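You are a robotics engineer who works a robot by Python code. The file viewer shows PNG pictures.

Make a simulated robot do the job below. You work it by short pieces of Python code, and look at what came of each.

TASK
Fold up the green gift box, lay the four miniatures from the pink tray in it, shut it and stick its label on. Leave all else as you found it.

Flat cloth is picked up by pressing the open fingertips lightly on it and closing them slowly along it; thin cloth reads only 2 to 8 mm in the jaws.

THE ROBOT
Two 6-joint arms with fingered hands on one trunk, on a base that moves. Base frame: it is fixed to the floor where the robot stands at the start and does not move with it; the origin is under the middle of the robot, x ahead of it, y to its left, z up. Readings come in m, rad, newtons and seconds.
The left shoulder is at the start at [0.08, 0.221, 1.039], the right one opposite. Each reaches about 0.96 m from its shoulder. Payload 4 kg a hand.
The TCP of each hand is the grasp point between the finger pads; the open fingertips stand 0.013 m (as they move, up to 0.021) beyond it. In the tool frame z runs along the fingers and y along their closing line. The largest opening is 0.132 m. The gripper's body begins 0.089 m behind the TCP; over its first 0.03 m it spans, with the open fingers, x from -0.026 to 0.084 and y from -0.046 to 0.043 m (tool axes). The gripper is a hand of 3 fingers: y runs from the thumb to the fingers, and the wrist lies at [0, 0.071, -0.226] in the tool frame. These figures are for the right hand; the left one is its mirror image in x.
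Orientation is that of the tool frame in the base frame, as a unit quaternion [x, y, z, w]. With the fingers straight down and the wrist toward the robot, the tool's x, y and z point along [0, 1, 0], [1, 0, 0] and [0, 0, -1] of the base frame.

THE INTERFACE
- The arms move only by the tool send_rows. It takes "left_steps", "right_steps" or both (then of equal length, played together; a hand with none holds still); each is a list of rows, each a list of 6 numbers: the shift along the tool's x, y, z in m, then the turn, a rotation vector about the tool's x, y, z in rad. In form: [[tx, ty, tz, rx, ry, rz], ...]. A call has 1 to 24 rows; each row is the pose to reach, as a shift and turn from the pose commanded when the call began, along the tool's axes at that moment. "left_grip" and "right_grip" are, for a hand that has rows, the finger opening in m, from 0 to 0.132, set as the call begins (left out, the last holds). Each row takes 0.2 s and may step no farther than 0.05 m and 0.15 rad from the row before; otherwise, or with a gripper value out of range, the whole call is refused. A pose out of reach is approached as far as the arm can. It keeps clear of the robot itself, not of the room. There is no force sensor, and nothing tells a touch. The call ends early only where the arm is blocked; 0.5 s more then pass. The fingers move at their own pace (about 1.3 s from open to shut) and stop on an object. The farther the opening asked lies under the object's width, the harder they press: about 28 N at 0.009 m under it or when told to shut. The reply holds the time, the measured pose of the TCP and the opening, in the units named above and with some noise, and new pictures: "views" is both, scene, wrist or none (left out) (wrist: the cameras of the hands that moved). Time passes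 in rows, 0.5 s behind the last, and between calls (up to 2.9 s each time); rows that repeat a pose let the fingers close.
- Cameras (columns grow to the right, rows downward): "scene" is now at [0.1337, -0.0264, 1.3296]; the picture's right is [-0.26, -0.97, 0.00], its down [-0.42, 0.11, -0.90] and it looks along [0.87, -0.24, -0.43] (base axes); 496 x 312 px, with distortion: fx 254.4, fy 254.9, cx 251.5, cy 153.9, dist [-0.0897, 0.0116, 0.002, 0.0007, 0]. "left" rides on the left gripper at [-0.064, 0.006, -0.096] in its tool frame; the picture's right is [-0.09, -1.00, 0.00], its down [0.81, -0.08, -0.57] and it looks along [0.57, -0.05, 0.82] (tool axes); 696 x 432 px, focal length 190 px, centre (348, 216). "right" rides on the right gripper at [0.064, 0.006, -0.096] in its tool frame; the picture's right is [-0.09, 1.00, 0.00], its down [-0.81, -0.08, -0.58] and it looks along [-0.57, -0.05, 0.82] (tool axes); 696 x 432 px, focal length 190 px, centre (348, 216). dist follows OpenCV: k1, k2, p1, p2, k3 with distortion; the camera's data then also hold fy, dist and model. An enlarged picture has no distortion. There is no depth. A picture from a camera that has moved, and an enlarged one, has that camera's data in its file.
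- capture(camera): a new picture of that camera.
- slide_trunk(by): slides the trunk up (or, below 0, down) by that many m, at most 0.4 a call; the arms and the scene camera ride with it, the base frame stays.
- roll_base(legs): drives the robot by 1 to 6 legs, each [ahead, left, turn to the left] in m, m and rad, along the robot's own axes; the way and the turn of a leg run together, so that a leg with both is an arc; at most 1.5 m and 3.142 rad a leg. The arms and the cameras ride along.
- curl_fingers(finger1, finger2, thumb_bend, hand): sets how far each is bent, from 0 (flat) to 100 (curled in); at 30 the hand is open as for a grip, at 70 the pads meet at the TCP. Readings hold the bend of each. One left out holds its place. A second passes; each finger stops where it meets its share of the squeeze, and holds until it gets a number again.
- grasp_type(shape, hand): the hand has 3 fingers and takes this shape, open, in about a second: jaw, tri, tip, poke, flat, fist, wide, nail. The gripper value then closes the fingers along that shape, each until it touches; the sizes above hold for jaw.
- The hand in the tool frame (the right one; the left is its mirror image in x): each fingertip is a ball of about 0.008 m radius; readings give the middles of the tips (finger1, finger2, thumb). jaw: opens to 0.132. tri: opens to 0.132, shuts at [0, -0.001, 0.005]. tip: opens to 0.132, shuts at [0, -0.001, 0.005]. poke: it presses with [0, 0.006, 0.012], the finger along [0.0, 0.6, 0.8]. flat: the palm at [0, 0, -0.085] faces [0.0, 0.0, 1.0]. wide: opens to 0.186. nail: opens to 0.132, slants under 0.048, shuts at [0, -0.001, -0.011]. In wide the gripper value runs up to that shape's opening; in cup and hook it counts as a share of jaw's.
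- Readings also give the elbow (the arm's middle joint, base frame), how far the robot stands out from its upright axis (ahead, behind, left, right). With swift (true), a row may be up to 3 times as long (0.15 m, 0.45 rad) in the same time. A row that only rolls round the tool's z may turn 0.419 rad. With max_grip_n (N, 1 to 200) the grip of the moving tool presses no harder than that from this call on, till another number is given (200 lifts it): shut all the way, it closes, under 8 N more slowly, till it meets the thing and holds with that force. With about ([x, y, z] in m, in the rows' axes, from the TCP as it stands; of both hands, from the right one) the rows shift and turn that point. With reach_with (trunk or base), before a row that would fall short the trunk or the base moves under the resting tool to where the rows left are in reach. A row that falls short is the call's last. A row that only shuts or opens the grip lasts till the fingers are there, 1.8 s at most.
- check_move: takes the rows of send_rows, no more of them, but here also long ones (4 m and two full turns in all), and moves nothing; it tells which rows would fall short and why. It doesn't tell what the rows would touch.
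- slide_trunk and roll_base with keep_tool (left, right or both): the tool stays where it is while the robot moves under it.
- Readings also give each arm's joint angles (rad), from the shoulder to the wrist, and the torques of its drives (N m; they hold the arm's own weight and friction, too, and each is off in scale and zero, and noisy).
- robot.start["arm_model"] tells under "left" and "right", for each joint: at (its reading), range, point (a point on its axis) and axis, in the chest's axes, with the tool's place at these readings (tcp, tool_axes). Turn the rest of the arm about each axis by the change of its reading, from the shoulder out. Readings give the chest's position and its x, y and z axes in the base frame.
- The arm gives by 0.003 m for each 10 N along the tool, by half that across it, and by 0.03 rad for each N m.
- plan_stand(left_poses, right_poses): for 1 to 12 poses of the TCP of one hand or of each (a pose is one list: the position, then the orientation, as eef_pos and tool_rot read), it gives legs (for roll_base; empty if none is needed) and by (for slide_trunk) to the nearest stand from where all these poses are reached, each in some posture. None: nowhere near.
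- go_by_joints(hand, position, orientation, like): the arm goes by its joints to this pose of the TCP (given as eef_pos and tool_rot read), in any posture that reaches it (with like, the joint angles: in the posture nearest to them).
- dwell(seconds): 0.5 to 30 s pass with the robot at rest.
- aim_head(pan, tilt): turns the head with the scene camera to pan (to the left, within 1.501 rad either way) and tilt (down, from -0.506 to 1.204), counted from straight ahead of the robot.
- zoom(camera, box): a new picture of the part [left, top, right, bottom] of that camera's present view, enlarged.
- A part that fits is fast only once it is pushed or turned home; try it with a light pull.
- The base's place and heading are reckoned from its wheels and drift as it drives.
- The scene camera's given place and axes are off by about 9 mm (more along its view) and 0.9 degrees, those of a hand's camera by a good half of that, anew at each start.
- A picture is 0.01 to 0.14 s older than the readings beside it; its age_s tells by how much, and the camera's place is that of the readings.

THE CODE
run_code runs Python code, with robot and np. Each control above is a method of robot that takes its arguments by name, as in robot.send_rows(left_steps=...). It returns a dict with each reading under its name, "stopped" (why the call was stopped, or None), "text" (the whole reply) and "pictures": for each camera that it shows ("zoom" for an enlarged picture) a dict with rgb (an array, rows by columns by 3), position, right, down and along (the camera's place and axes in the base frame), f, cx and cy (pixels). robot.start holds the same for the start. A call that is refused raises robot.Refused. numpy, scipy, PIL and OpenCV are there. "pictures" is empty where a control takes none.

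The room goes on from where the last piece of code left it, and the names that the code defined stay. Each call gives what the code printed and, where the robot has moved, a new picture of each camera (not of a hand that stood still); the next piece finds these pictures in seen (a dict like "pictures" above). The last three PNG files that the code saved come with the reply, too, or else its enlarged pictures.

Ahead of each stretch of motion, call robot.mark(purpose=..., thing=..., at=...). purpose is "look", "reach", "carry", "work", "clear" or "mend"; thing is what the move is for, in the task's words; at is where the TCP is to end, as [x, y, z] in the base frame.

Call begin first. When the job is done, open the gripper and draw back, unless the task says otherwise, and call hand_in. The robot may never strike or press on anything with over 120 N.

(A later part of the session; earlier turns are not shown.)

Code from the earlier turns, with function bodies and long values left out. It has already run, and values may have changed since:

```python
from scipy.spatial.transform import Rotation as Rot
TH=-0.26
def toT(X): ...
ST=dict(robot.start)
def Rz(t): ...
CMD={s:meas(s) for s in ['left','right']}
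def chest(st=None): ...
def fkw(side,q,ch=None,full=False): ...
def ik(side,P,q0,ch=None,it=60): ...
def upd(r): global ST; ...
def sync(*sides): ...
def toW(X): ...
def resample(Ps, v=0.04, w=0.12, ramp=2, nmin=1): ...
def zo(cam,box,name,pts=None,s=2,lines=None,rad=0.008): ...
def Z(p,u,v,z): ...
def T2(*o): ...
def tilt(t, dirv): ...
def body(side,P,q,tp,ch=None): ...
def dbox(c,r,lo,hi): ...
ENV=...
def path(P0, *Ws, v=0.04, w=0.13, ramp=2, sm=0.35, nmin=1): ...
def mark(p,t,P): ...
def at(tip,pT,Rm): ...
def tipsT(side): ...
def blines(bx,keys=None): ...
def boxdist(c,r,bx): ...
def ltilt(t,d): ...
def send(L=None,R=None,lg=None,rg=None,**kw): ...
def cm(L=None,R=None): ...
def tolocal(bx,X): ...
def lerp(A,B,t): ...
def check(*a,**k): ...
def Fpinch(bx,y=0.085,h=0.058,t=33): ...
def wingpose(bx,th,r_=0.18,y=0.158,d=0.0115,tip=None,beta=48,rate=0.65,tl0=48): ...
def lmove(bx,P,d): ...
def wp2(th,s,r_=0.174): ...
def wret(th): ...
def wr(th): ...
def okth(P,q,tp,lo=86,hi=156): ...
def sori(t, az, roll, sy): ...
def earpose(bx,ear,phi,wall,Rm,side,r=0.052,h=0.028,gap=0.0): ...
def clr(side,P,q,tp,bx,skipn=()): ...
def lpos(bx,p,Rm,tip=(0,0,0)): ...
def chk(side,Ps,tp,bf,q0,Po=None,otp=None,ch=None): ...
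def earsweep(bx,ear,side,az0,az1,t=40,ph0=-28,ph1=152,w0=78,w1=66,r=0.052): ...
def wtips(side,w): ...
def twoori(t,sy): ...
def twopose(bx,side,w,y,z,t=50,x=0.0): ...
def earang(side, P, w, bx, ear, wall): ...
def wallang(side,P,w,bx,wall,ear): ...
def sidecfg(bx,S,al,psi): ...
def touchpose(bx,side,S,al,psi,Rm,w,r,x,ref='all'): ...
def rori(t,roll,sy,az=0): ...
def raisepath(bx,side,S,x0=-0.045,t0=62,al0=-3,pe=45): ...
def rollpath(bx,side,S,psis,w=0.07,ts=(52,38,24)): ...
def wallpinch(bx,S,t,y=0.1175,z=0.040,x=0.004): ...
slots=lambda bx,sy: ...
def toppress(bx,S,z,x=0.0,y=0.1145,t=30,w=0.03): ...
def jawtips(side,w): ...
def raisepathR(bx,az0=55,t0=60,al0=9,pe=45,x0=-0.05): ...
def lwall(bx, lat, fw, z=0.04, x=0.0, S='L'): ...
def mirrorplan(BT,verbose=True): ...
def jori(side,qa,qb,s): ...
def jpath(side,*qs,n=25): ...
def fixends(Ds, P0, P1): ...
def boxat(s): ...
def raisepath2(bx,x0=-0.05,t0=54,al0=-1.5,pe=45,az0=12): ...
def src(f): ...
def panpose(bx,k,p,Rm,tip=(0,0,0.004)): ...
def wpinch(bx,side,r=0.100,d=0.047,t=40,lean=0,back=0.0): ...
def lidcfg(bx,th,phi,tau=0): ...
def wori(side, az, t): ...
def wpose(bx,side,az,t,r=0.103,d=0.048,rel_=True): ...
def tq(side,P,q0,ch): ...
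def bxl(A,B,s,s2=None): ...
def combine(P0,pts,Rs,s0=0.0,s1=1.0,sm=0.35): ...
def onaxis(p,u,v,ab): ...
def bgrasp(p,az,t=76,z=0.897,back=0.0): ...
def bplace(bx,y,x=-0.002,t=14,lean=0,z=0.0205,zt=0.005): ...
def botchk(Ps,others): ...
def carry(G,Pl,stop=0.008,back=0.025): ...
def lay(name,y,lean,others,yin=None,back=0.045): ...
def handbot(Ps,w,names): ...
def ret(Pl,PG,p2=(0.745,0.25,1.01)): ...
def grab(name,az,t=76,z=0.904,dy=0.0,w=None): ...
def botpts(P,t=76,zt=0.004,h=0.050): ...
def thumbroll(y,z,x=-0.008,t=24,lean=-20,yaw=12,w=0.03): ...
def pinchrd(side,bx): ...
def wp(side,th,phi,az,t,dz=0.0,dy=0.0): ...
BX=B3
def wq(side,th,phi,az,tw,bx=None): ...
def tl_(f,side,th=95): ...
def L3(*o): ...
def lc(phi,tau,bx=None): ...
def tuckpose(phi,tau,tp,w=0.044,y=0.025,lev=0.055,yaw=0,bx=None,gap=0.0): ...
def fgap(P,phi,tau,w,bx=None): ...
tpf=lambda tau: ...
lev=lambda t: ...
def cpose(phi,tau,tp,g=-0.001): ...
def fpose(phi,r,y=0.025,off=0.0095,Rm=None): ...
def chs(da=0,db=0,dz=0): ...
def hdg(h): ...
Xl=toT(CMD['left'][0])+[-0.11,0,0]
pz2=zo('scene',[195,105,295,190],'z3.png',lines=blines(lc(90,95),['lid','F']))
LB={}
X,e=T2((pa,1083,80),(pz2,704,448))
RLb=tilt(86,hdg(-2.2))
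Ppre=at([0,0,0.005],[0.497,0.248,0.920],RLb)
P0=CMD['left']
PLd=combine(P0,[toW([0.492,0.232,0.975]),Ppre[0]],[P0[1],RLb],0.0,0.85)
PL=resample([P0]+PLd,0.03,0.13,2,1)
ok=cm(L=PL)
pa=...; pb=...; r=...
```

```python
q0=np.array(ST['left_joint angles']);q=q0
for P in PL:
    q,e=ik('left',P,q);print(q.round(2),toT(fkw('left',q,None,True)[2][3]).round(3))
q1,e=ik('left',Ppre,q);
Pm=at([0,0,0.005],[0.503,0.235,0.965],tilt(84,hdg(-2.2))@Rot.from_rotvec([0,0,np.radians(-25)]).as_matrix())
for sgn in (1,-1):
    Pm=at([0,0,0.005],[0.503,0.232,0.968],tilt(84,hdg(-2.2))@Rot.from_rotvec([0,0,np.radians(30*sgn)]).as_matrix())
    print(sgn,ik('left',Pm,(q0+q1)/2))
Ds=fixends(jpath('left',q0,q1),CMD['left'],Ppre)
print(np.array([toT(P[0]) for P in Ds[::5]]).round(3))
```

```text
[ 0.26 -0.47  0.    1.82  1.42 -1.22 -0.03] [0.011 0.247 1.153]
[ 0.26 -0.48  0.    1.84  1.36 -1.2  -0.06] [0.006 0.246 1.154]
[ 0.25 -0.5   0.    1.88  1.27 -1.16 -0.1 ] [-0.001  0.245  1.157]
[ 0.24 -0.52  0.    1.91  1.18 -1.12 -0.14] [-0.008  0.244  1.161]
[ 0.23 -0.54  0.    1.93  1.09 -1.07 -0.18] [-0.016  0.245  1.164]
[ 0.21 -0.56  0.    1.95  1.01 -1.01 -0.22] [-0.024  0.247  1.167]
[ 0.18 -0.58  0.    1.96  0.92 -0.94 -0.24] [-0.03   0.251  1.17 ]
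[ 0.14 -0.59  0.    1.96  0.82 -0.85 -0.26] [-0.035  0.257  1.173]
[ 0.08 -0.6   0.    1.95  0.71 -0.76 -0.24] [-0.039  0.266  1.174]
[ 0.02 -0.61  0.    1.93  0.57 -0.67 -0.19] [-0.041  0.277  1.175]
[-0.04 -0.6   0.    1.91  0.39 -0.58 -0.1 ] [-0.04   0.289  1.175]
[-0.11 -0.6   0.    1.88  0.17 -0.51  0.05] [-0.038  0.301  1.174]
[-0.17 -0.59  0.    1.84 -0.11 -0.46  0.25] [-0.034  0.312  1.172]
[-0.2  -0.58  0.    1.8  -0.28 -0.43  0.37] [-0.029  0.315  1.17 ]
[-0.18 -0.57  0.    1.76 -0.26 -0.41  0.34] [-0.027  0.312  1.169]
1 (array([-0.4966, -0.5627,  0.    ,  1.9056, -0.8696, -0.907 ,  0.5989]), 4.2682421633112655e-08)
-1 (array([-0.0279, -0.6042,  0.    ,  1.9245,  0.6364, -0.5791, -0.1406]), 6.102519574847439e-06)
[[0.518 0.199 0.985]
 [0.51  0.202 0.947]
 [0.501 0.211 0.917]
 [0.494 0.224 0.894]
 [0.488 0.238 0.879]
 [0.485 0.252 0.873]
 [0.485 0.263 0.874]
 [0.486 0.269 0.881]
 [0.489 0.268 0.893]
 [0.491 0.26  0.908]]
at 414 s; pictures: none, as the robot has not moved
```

```python
def rollz(Rm,deg): return Rm@Rot.from_rotvec([0,0,np.radians(deg)]).as_matrix()
Pm1=at([0,0,0.005],[0.517,0.228,0.984],rollz(tilt(80,hdg(-8)),-62))
Pm2=at([0,0,0.005],[0.497,0.245,0.962],rollz(tilt(84,hdg(-3)),-20))
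PL=path(CMD['left'],Pm1,Pm2,Ppre,v=0.03,w=0.135,sm=0.45)
q=q0
for P in PL:
    q,e=ik('left',P,q);print(q.round(2),toT(fkw('left',q,None,True)[2][3]).round(3),toT(P[0]).round(3))
chk('left',PL,jawtips('left',0.034),lc(90,95),ST['left_joint angles'])
ok=cm(L=PL)
if ok:
    mark('reach','label',PL[-1])
    r=send(L=PL,lg=0.034)
    print(tipsT('left'))
    pa=zo('left',[250,110,450,290],'z1.png')
    pb=zo('scene',[150,160,230,230],'z2.png')
```

```text
[ 0.26 -0.47  0.    1.82  1.42 -1.21 -0.04] [0.011 0.247 1.153] [0.518 0.202 0.985]
[ 0.26 -0.48  0.    1.84  1.37 -1.18 -0.08] [0.006 0.246 1.154] [0.517 0.207 0.985]
[ 0.26 -0.5   0.    1.87  1.29 -1.13 -0.14] [-0.     0.244  1.157] [0.515 0.215 0.985]
[ 0.25 -0.52  0.    1.89  1.22 -1.07 -0.19] [-0.007  0.244  1.16 ] [0.513 0.222 0.984]
[ 0.23 -0.54  0.    1.91  1.13 -1.01 -0.24] [-0.014  0.245  1.163] [0.51  0.228 0.982]
[ 0.2  -0.56  0.    1.92  1.05 -0.94 -0.28] [-0.021  0.248  1.166] [0.507 0.232 0.979]
[ 0.17 -0.57  0.    1.93  0.95 -0.86 -0.3 ] [-0.028  0.253  1.169] [0.504 0.235 0.976]
[ 0.13 -0.59  0.    1.94  0.84 -0.77 -0.3 ] [-0.034  0.259  1.172] [0.5   0.238 0.972]
[ 0.08 -0.6   0.    1.93  0.71 -0.69 -0.28] [-0.039  0.268  1.174] [0.497 0.241 0.967]
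[ 0.02 -0.61  0.    1.92  0.55 -0.6  -0.22] [-0.042  0.278  1.175] [0.494 0.244 0.96 ]
[-0.04 -0.61  0.    1.89  0.34 -0.51 -0.1 ] [-0.041  0.289  1.175] [0.492 0.246 0.951]
[-0.11 -0.59  0.    1.83  0.07 -0.44  0.08] [-0.035  0.301  1.172] [0.492 0.247 0.936]
[-0.15 -0.58  0.    1.79 -0.14 -0.41  0.25] [-0.03   0.308  1.17 ] [0.492 0.248 0.926]
[-0.18 -0.57  0.    1.76 -0.26 -0.41  0.34] [-0.027  0.311  1.169] [0.492 0.248 0.92 ]
n 14 err 0.0000 marg 0.54 q [-0.18 -0.57  0.    1.76 -0.26 -0.41  0.34] {'label': (0.017, 9, 23), 'ARM': (0.228, 0, 19)}
CM: left hand would fall short: row 2, 3, 4, 5, 6, 7, 8, 9, 10, 11, 12, 13, 14 (row 2: the arm would meet the robot's body; short by 0.006 m and 0.105 rad; another posture of the arm reaches the last pose; with reach_with the robot looks for a place from which the rows are in reach)
at 414 s; pictures: scene
```

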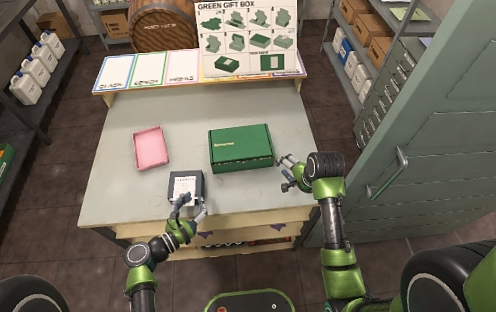

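```python
Pm1=at([0,0,0.005],[0.522,0.203,0.984],rollz(tilt(79,hdg(-5)),-72))
Pm2=at([0,0,0.005],[0.497,0.232,0.965],rollz(tilt(84,hdg(-2)),-24))
PL=path(CMD['left'],Pm1,Pm2,Ppre,v=0.03,w=0.135,sm=0.45)
q=q0
for P in PL:
    q,e=ik('left',P,q);print(q.round(2),toT(fkw('left',q,None,True)[2][3]).round(3),toT(P[0]).round(3))
chk('left',PL,jawtips('left',0.034),lc(90,95),ST['left_joint angles'])
ok=cm(L=PL)
if ok:
    mark('reach','label',PL[-1])
    r=send(L=PL,lg=0.034)
    print(tipsT('left'))
    pa=zo('left',[250,110,450,290],'z1.png')
    pb=zo('scene',[150,160,230,230],'z2.png')
```

```text
[ 0.24 -0.47  0.    1.82  1.43 -1.18 -0.03] [0.008 0.249 1.153] [0.518 0.2   0.985]
[ 0.19 -0.49  0.    1.85  1.4  -1.08 -0.06] [-0.001  0.254  1.157] [0.518 0.201 0.985]
[ 0.12 -0.52  0.    1.87  1.33 -0.94 -0.1 ] [-0.012  0.263  1.161] [0.517 0.203 0.984]
[ 0.08 -0.54  0.    1.89  1.24 -0.84 -0.12] [-0.019  0.269  1.164] [0.514 0.206 0.983]
[ 0.05 -0.56  0.    1.91  1.13 -0.78 -0.14] [-0.025  0.273  1.167] [0.511 0.211 0.98 ]
[ 0.02 -0.57  0.    1.92  1.01 -0.73 -0.14] [-0.03   0.277  1.169] [0.507 0.215 0.977]
[ 0.   -0.59  0.    1.93  0.89 -0.68 -0.14] [-0.035  0.281  1.171] [0.503 0.219 0.974]
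[-0.03 -0.6   0.    1.93  0.75 -0.63 -0.12] [-0.038  0.286  1.173] [0.499 0.224 0.97 ]
[-0.06 -0.61  0.    1.93  0.6  -0.57 -0.09] [-0.041  0.292  1.175] [0.496 0.229 0.965]
[-0.09 -0.61  0.    1.91  0.43 -0.52 -0.03] [-0.041  0.298  1.175] [0.494 0.233 0.959]
[-0.12 -0.6   0.    1.87  0.23 -0.48  0.06] [-0.039  0.303  1.174] [0.492 0.238 0.948]
[-0.15 -0.59  0.    1.82  0.   -0.43  0.18] [-0.033  0.308  1.172] [0.492 0.243 0.935]
[-0.17 -0.58  0.    1.78 -0.17 -0.41  0.29] [-0.029  0.31   1.17 ] [0.492 0.247 0.925]
[-0.18 -0.57  0.    1.76 -0.26 -0.41  0.34] [-0.027  0.312  1.169] [0.492 0.248 0.92 ]
n 14 err 0.0000 marg 0.54 q [-0.18 -0.57  0.    1.76 -0.26 -0.41  0.34] {'label': (0.017, 9, 23), 'ARM': (0.226, 0, 19)}
CM: every row is in reach
left T [0.4908 0.2498 0.9205] err [-1.2305  1.5745  0.1512] rot [ 0.0003 -0.0021  0.0001] w 0.0347 q [-0.171 -0.576  0.     1.763 -0.264 -0.398  0.339]
[[0.4972 0.238  0.9445]
 [0.4974 0.2607 0.9459]
 [0.4932 0.25   0.8943]]
at 418 s; pictures: scene, left, z1.png, z2.png
```

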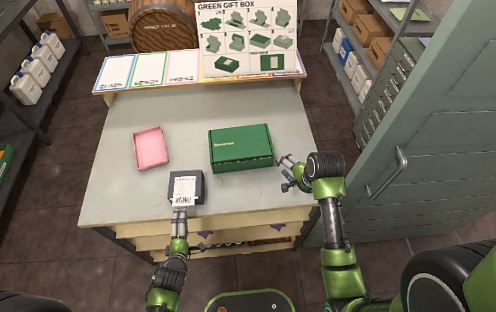

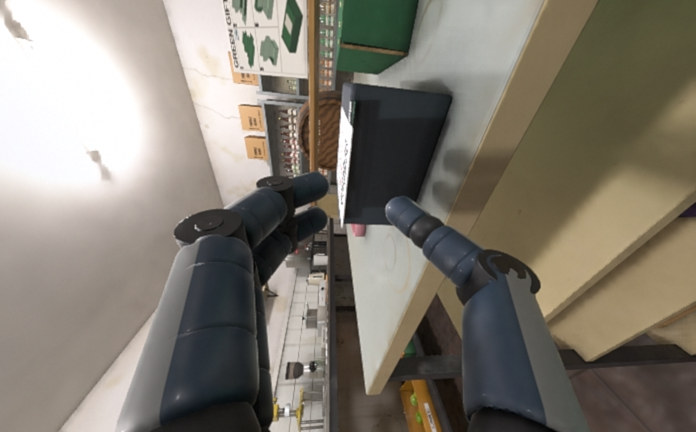

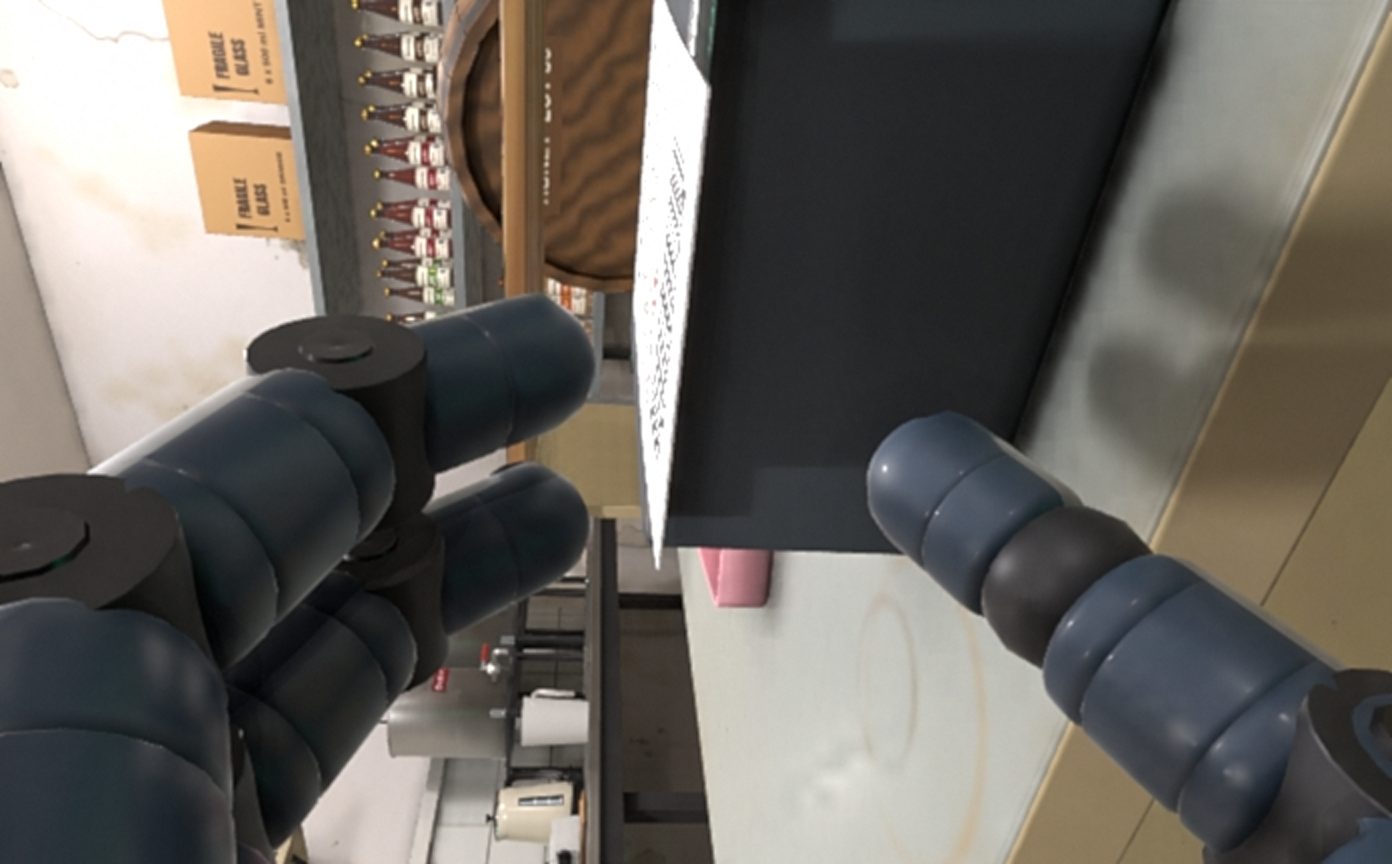

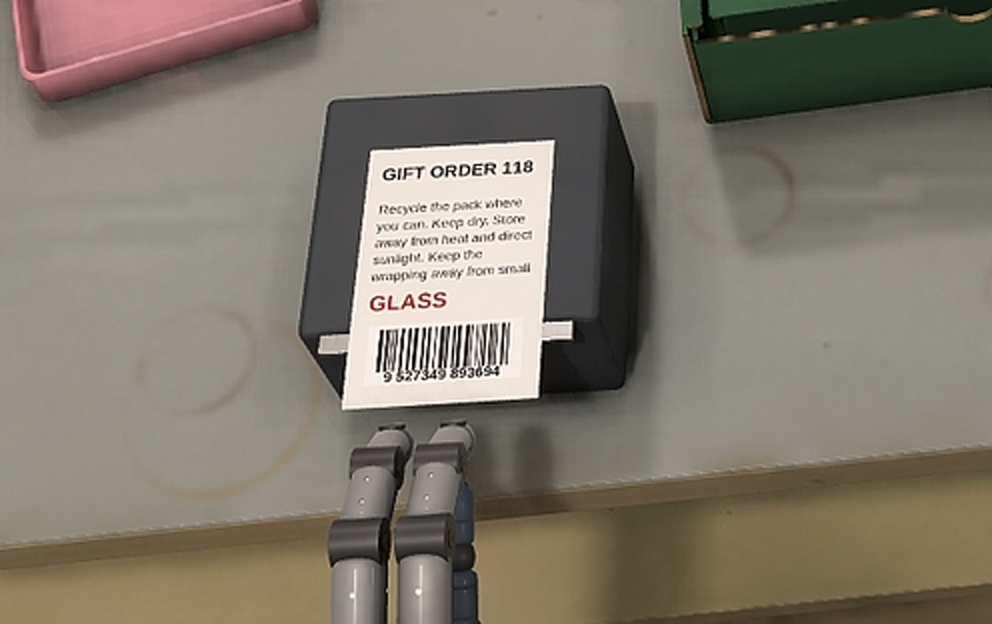

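```python
NR,e=T2((pa,709,88),(pb,539,398));print(NR,e)
NL,e=T2((pa,658,570),(pb,342,409));print(NL,e)
pa2=zo('left',[325,80,375,140],'z3.png')
for z in (0.922,0.924):
    print(z,Z(pb,371,150,z),Z(pb,554,140,z),Z(pb,573,338,z),Z(pb,319,353,z))
```

```text
[0.5182 0.2083 0.9254] [0.0005 0.0005]
[0.5207 0.284  0.9261] [0.0006 0.0006]
0.922 [0.6374 0.2806 0.922 ] [0.6345 0.2046 0.922 ] [0.5437 0.1955 0.922 ] [0.5475 0.2953 0.922 ]
0.924 [0.6363 0.28   0.924 ] [0.6334 0.2042 0.924 ] [0.5428 0.1952 0.924 ] [0.5465 0.2947 0.924 ]
at 418 s; pictures: z3.png
```

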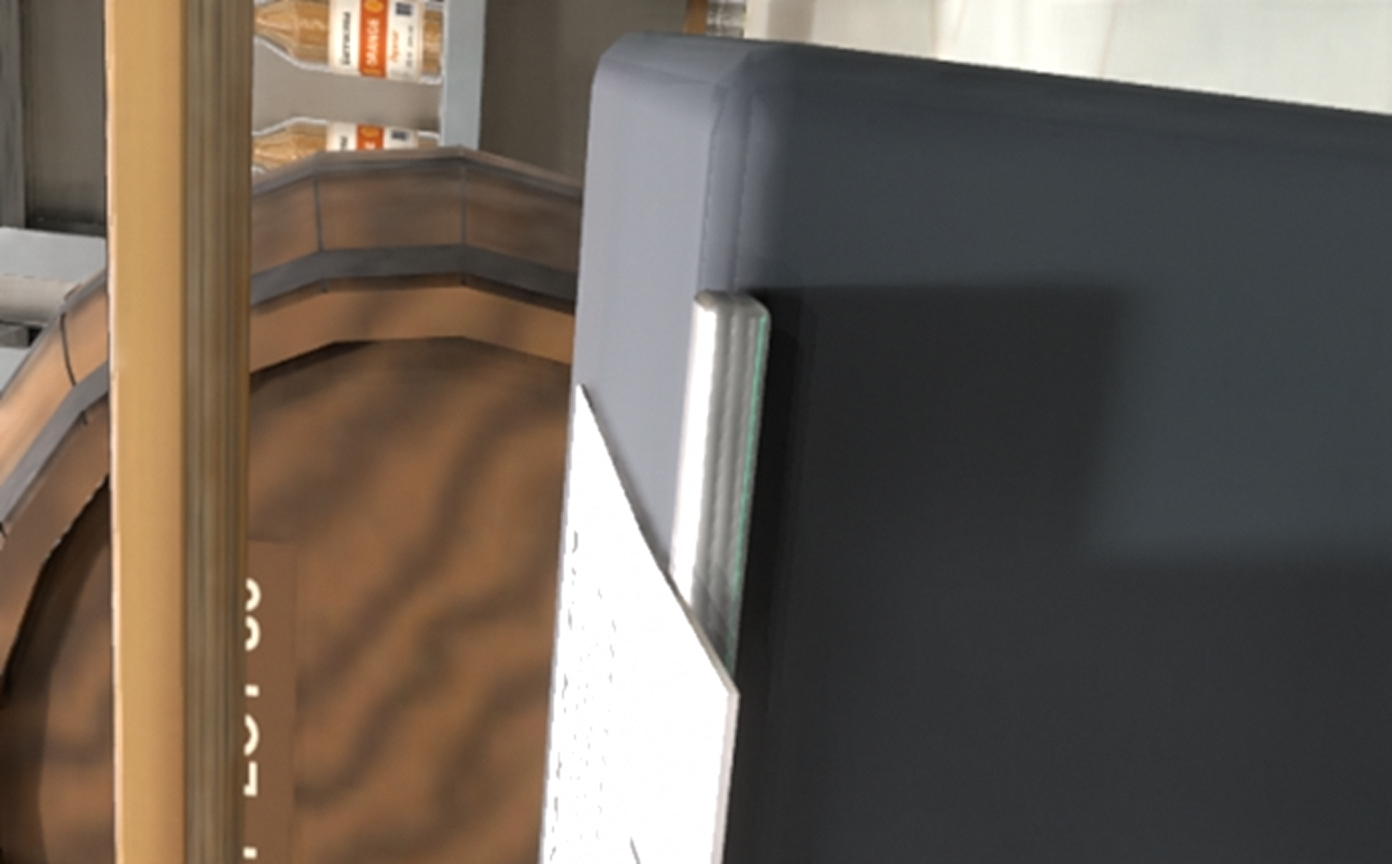

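```python
Pg=at([0,0,0.005],[0.5328,0.2448,0.9255],RLb)
Pm=at([0,0,0.005],[0.512,0.246,0.9250],RLb)
PL=path(CMD['left'],Pm,Pg,v=0.014,ramp=1)
print(len(PL))
if cm(L=PL):
    mark('reach','label',PL[-1])
    r=send(L=PL)
    print(tipsT('left'))
    pa=zo('left',[280,90,440,270],'z1.png')
    pb=zo('scene',[155,165,215,215],'z2.png')
```

```text
4
CM: every row is in reach
left T [0.5271 0.2454 0.9261] err [-0.677   0.3724  0.2512] rot [ 0.0003 -0.0021  0.0001] w 0.0347 q [-0.154 -0.494  0.     1.742 -0.202 -0.454  0.267]
[[0.5335 0.2336 0.9501]
 [0.5338 0.2563 0.9515]
 [0.5296 0.2456 0.8999]]
at 419 s; pictures: scene, left, z1.png, z2.png
```

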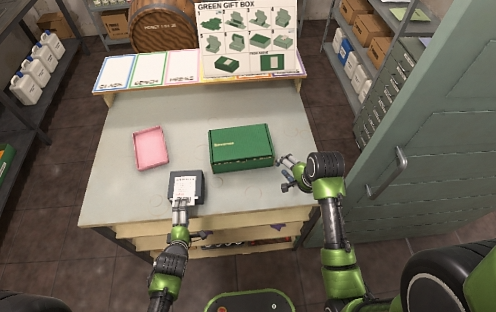

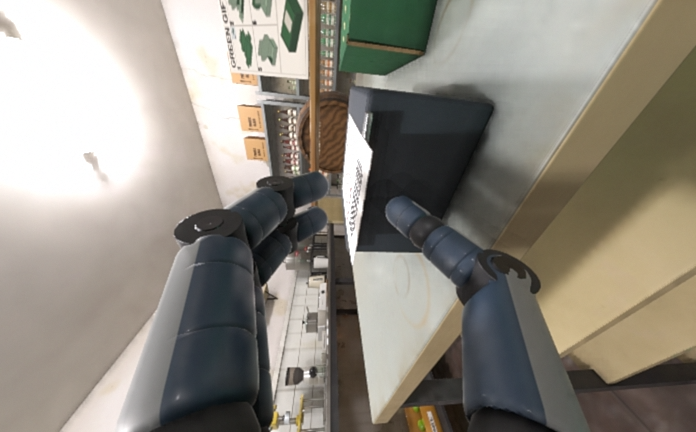

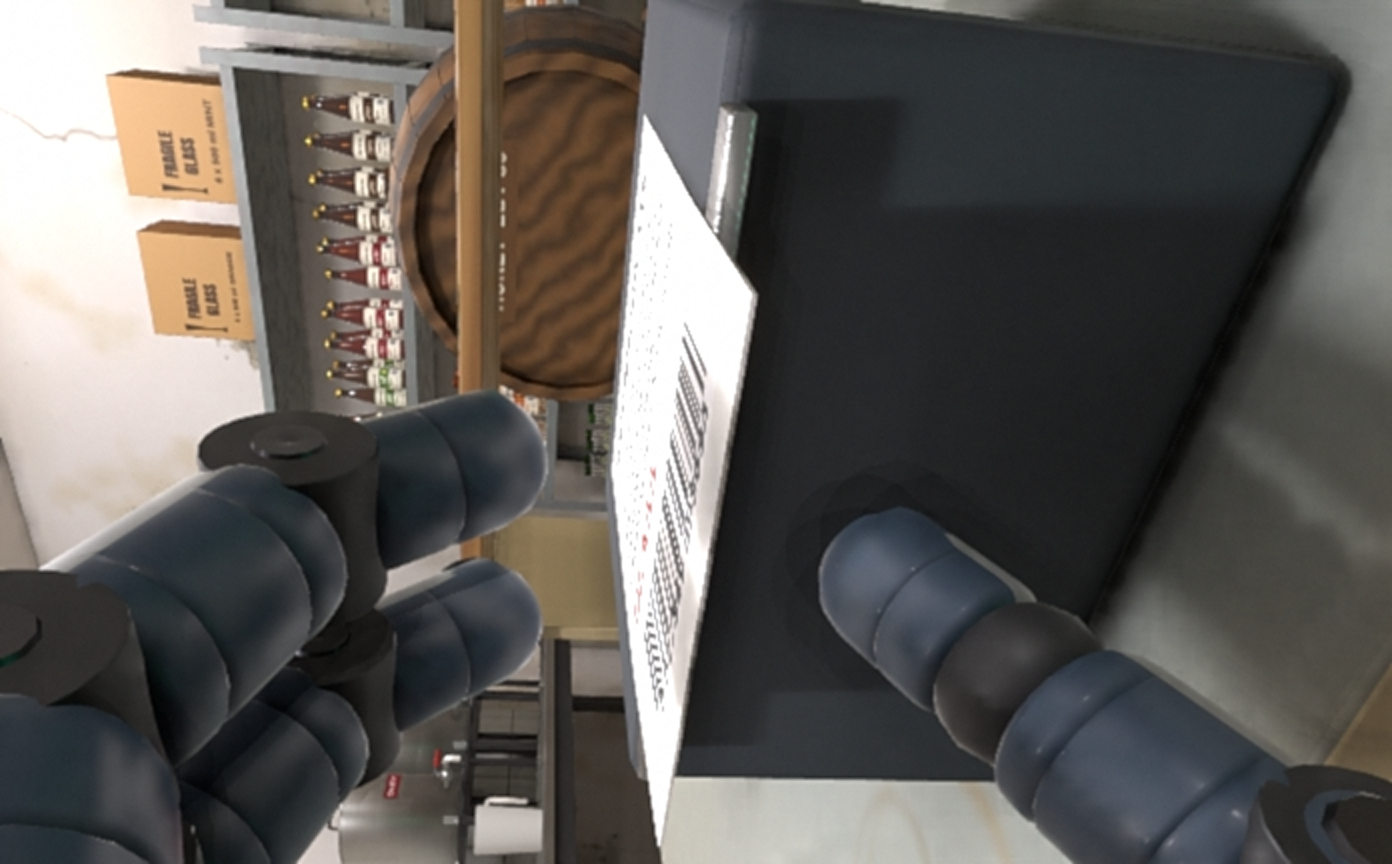

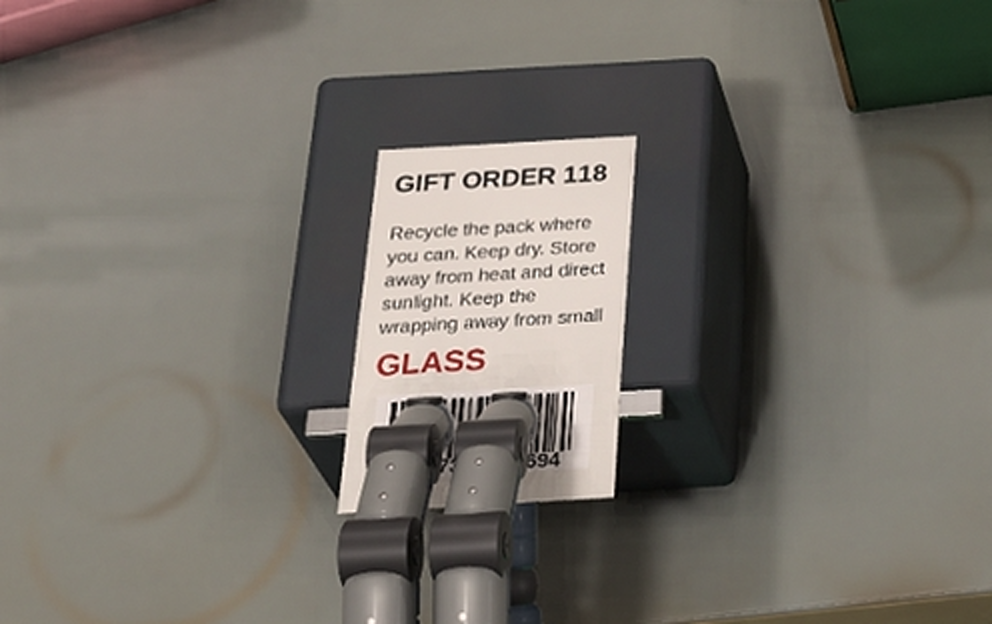

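```python
mark('reach','label',CMD['left'])
r=send(L=[CMD['left']],lg=0.0)
print(ST['left_fingertips'],ST['left_bend'],tipsT('left'))
pa=zo('left',[280,90,440,270],'z1.png')
pb=zo('scene',[155,165,215,215],'z2.png')
```

```text
left T [0.5274 0.2452 0.9265] err [-0.4323  0.2305  0.6512] rot [ 0.0001 -0.0041  0.0021] w 0.0 q [-0.154 -0.494  0.     1.742 -0.202 -0.454  0.265]
[[-0.0118, 0.008, 0.0054], [0.013, 0.0089, 0.0056], [0.0001, -0.0046, 0.0033]] [70.0, 70.0, 70.0] [[0.5329 0.2332 0.9341]
 [0.534  0.258  0.935 ]
 [0.5304 0.2452 0.9217]]
at 421 s; pictures: scene, left, z1.png, z2.png
```

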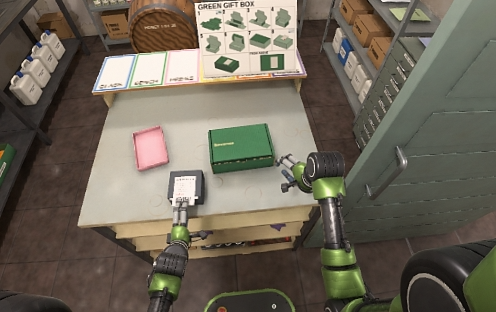

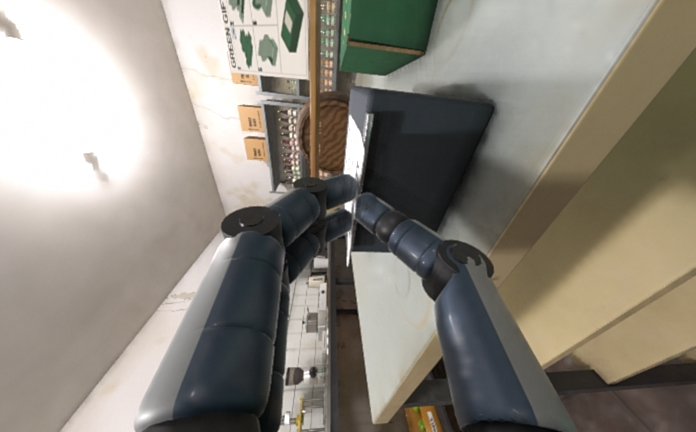

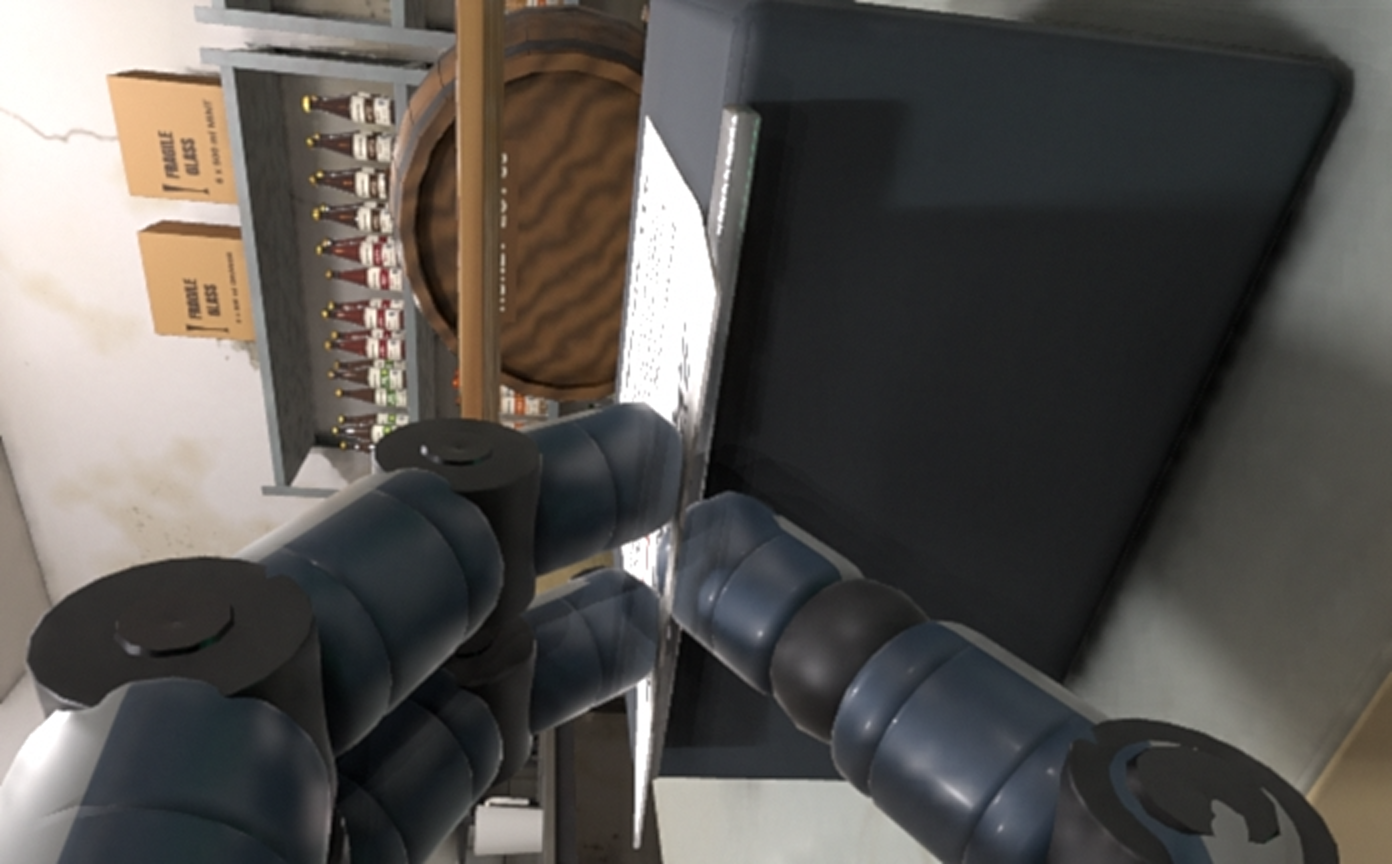

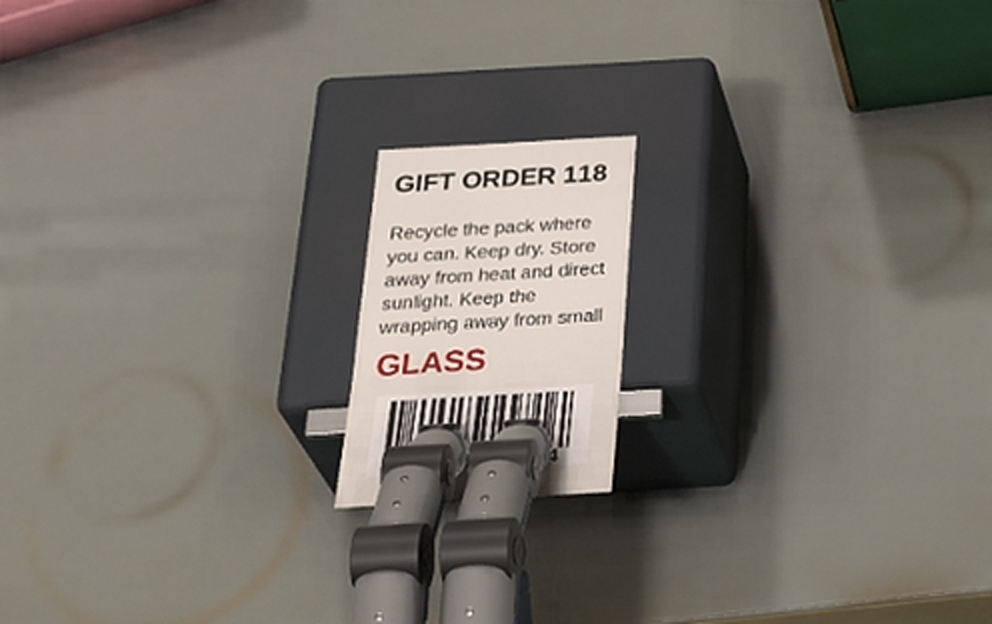

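```python
g0=toT(Pg[0]+Pg[1]@np.array([0,0,0.005]))
TPL=[0,0.002,0.005]
W1=at([0,0,0.005],g0+[0.004,0,0.022],tilt(76,hdg(-2.2)))
W2=at([0,0,0.005],g0+[0.014,-0.0005,0.052],tilt(66,hdg(-2.2)))
PL=path(CMD['left'],W1,W2,v=0.010,w=0.08,ramp=1)
print(len(PL));t0=np.array(ST['left_joint torques'])
if cm(L=PL):
    mark('work','peel the label off the printer',PL[-1])
    r=send(L=PL)
    print(ST['left_fingertips'],tipsT('left'),np.array(ST['left_joint torques'])-t0)
    pa=zo('left',[280,70,460,270],'z1.png')
    pb=zo('scene',[150,160,220,220],'z2.png')
    pc=zo('right',[130,0,330,120],'z3.png')
```

```text
7
CM: every row is in reach
left T [0.5404 0.2458 0.98  ] err [-1.8591  1.3057  0.4663] rot [-0.0045 -0.0004 -0.0024] w 0.0 q [-0.119 -0.428  0.     2.075 -0.037 -1.194  0.091]
[[-0.0125, 0.0082, 0.0043], [0.0115, 0.0069, 0.0039], [-0.0001, -0.004, 0.0032]] [[0.5471 0.233  0.9858]
 [0.5472 0.257  0.9847]
 [0.5417 0.2456 0.975 ]] [ 0.09  2.29  0.03  1.23  0.08 -0.06 -0.05]
at 423 s; pictures: scene, left, z1.png, z2.png, z3.png
```

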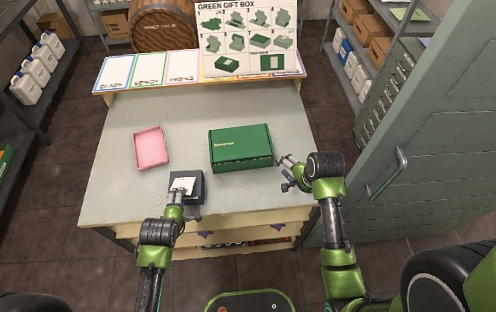

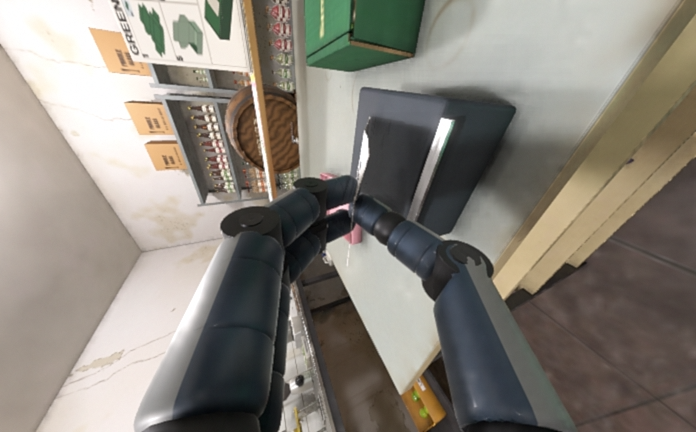

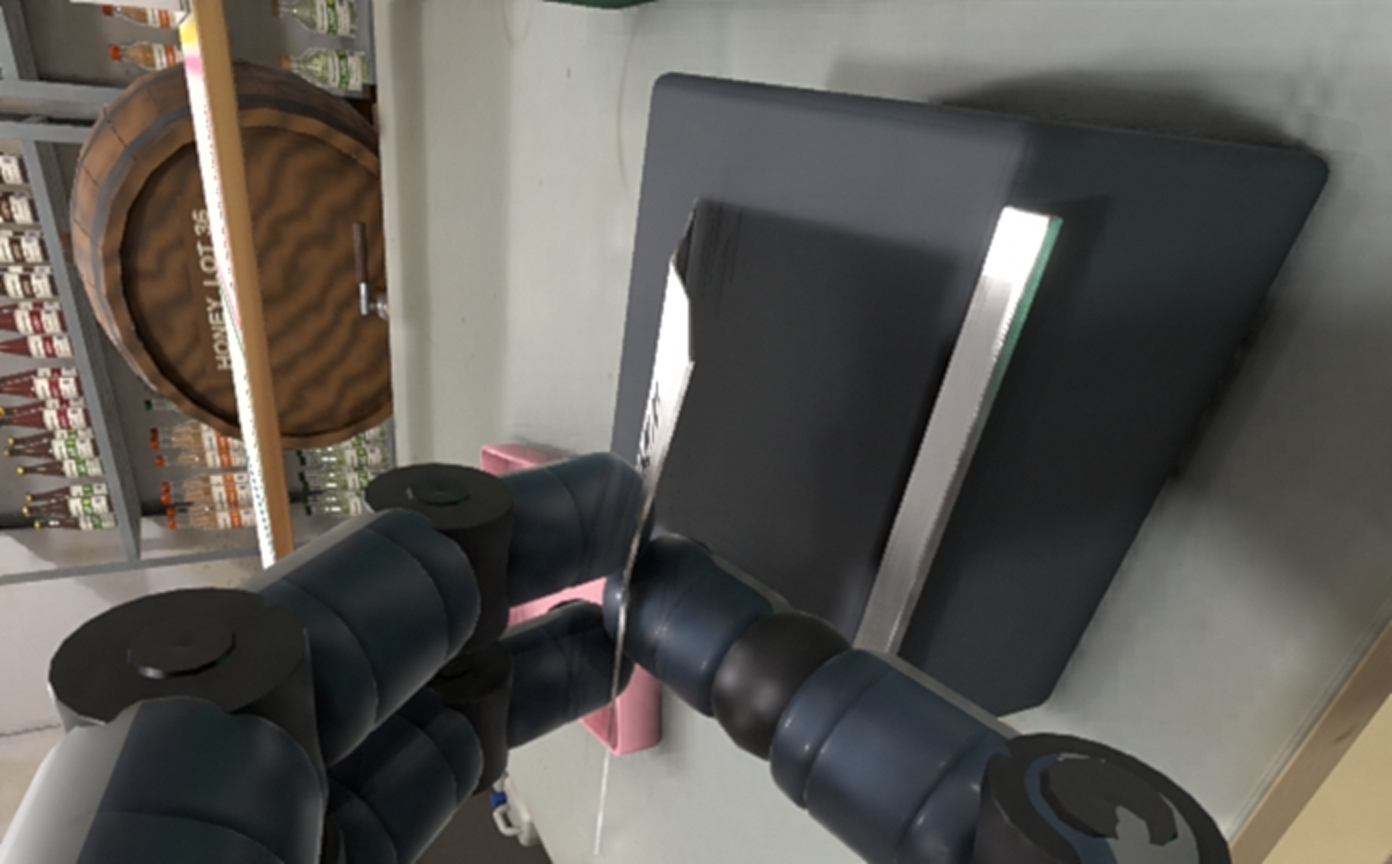

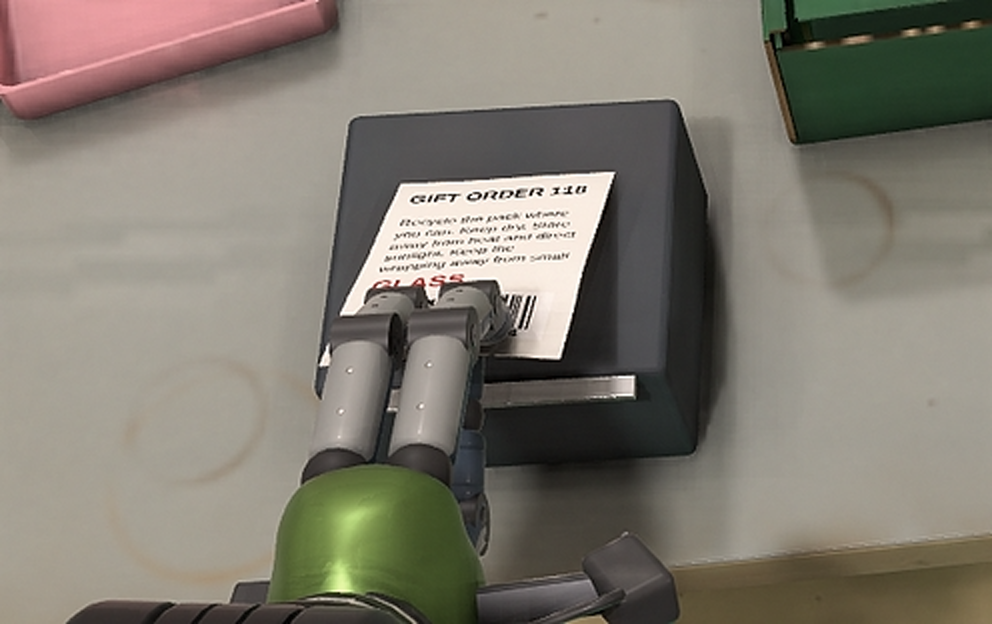

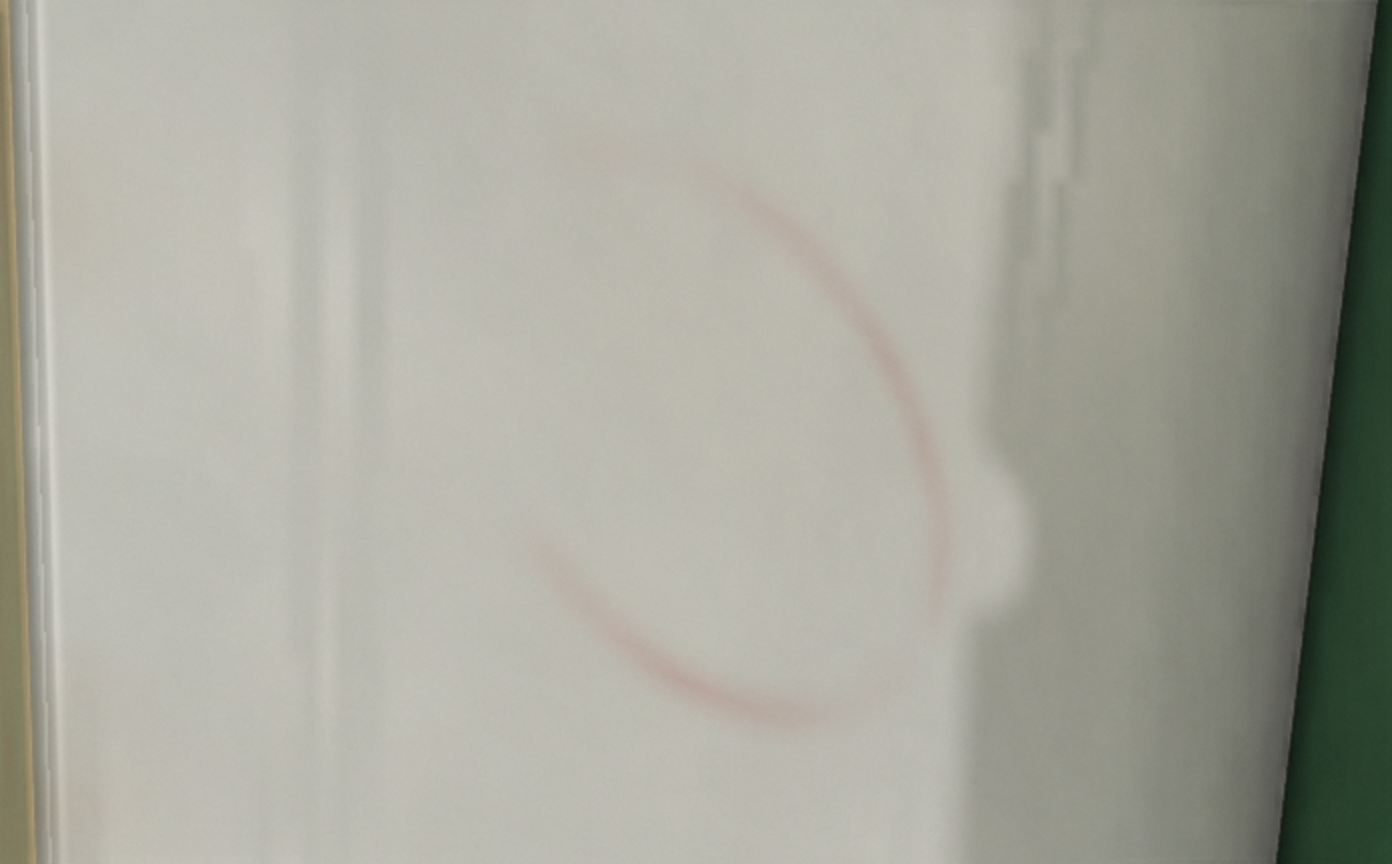

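```python
c_,C_=chest();CHF=(c_+Rz(TH)@np.array([0.11,0,0]),C_)
BX2=dict(BX);BX2['a']-=0.0012
LY=-0.020;LZ=0.0775
thR=np.array(jawtips('right',0.02)[2])
def lori(t,h=0):
    zd,yd=ltilt(t,hdg(h));return np.c_[np.cross(yd,zd),yd,zd]
def lhold(x,h,t,y=LY,bx=None): return lpos(bx or BX2,[x,y,LZ+h],lori(t),tip=[0,0.002,0.005])
def rpress(x,y,h,t=50,hd=80,bx=None): return lpos(bx or BX2,[x,y,LZ+0.008+h],lori(t,hd),tip=thR)
shut=lc(90,95)
PLh=lhold(-0.039,0.028,58)
qLh,e=ik('left',PLh,ST['left_joint angles'],CHF);print(qLh.round(2),e)
cl,rl=body('left',PLh,qLh,ST['left_fingertips'],CHF)
print({k:round(float(v.min()),3) for k,v in boxdist(cl,rl,shut).items() if v.min()<0.03})
for t in (40,50,60):
  for hd in (50,65,80,95):
    P=rpress(0.042,LY,0,t,hd);q,e=ik('right',P,ST['right_joint angles'],CHF)
    c,r_=body('right',P,q,jawtips('right',0.02),CHF)
    dd=np.linalg.norm(c[:,None]-cl[None],axis=2)-r_[:,None]-rl[None]
    d=boxdist(c,r_,shut);lid=np.minimum.reduce([v for v in d.values()]);lid[16:24][-3:]=1
    print(t,hd,q.round(2),round(e,4),'arm',round(dd.min(),3),'box',round(lid.min(),3),lid.argmin(),{k:round(float(dbox(c,r_,*v).min()),3) for k,v in ENV.items() if dbox(c,r_,*v).min()<0.06})
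```

```text
[-0.72  0.12  0.    1.57 -0.22 -1.47  0.78] 2.9935058817191455e-07
{'F': 0.008, 'lid': 0.01, 'tuck': 0.011}
40 50 [-0.22  0.4   0.    1.27 -0.   -1.67 -0.72] 0.0 arm -0.013 box 0.009 20 {}
40 65 [-0.19  0.45  0.    1.2  -0.   -1.65 -1.01] 0.0 arm -0.009 box 0.009 20 {}
40 80 [-0.18  0.51  0.    1.1  -0.   -1.61 -1.28] 0.0 arm -0.003 box 0.009 20 {}
40 95 [-0.17  0.58  0.    0.98 -0.   -1.56 -1.55] 0.0 arm 0.005 box 0.009 20 {}
50 50 [-0.17  0.32  0.    1.35  0.12 -1.54 -0.77] 0.0 arm -0.016 box 0.001 19 {}
50 65 [-0.13  0.39  0.    1.24  0.15 -1.55 -1.07] 0.0 arm -0.006 box 0.001 19 {}
50 80 [-0.11  0.48  0.    1.09  0.17 -1.54 -1.35] 0.0 arm 0.016 box 0.001 19 {}
50 95 [-0.1   0.6   0.    0.9   0.17 -1.51 -1.63] 0.0 arm 0.026 box 0.001 19 {}
60 50 [-0.11  0.25  0.    1.38  0.26 -1.39 -0.84] 0.0 arm -0.023 box -0.008 19 {}
60 65 [-0.07  0.34  0.    1.24  0.32 -1.44 -1.15] 0.0 arm 0.001 box -0.008 19 {}
60 80 [-0.04  0.47  0.    1.04  0.35 -1.47 -1.45] 0.0 arm 0.026 box -0.008 19 {}
60 95 [-0.04  0.63  0.    0.77  0.35 -1.45 -1.73] 0.0 arm 0.047 box -0.008 19 {}
at 423 s; pictures: none, as the robot has not moved
```

```python
def back(P,d=0.11): return (P[0]-Rz(TH)@np.array([d,0,0]),P[1])
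Phov=lhold(-0.022,0.092,60)
print(toT(Phov[0]))
W1=at([0,0,0.005],g0+[0.028,-0.003,0.105],tilt(62,hdg(-2.2)))
W2=at([0,0,0.005],g0+[0.04,-0.05,0.112],tilt(61,hdg(-1)))
PL=path(CMD['left'],W1,W2,back(Phov),v=0.028,w=0.1,ramp=3)
Ppp=rpress(0.042,-0.115,0.06,46,88)
PR=path(CMD['right'],back(Ppp),v=0.028,w=0.12,ramp=2,nmin=len(PL)-3)
print(len(PL),len(PR),toT(PL[-1][0]),toT(PR[-1][0]))
chk('left',PL,ST['left_fingertips'],shut,ST['left_joint angles'],Po=PR[-1])
chk('right',PR,ST['right_fingertips'],shut,ST['right_joint angles'],Po=PL[-1])
print(ik('right',Ppp,ST['right_joint angles'],CHF))
ok=cm(L=PL,R=PR)
```

```text
[0.7381 0.0077 1.0237]
14 12 [0.6281 0.0077 1.0237] [ 0.7028 -0.0726  1.0153]
n 14 err 0.0000 marg 0.38 q [-0.7   0.15  0.    1.7  -0.24 -1.59  0.73] {'ARM': (0.057, 13, 7)}
n 12 err 0.0000 marg 0.20 q [ 0.04  0.54  0.    1.19  0.11 -1.74 -1.62] {'ARM': (0.005, 3, 29)}
(array([ 0.0352,  0.5416,  0.    ,  1.1945,  0.1056, -1.7439, -1.6191]), 1.1466369606071002e-07)
CM: every row is in reach
at 423 s; pictures: scene
```

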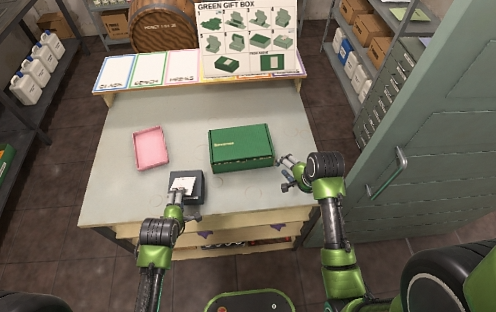

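```python
mark('carry','label',PL[-1])
r=send(L=PL,R=PR)
print(ST['left_fingertips'])
pa=zo('left',[280,70,460,270],'z1.png')
pb=zo('scene',[160,115,300,215],'z2.png')
```

```text
left T [0.6256 0.0064 1.0243] err [-2.546  -1.2669  0.6352] rot [ 0.0016 -0.0036 -0.002 ] w 0.0 q [-0.712  0.136  0.     1.723 -0.248 -1.599  0.737]
right T [ 0.7017 -0.0719  1.0164] err [-1.1161  0.6883  1.0571] rot [ 0.     -0.0003 -0.0008] w 0.0192 q [ 0.035  0.527  0.     1.232  0.105 -1.763 -1.618]
[[-0.0125, 0.0082, 0.0043], [0.0115, 0.0069, 0.0039], [-0.0001, -0.004, 0.0032]]
at 427 s; pictures: scene, right, left, z1.png, z2.png
```

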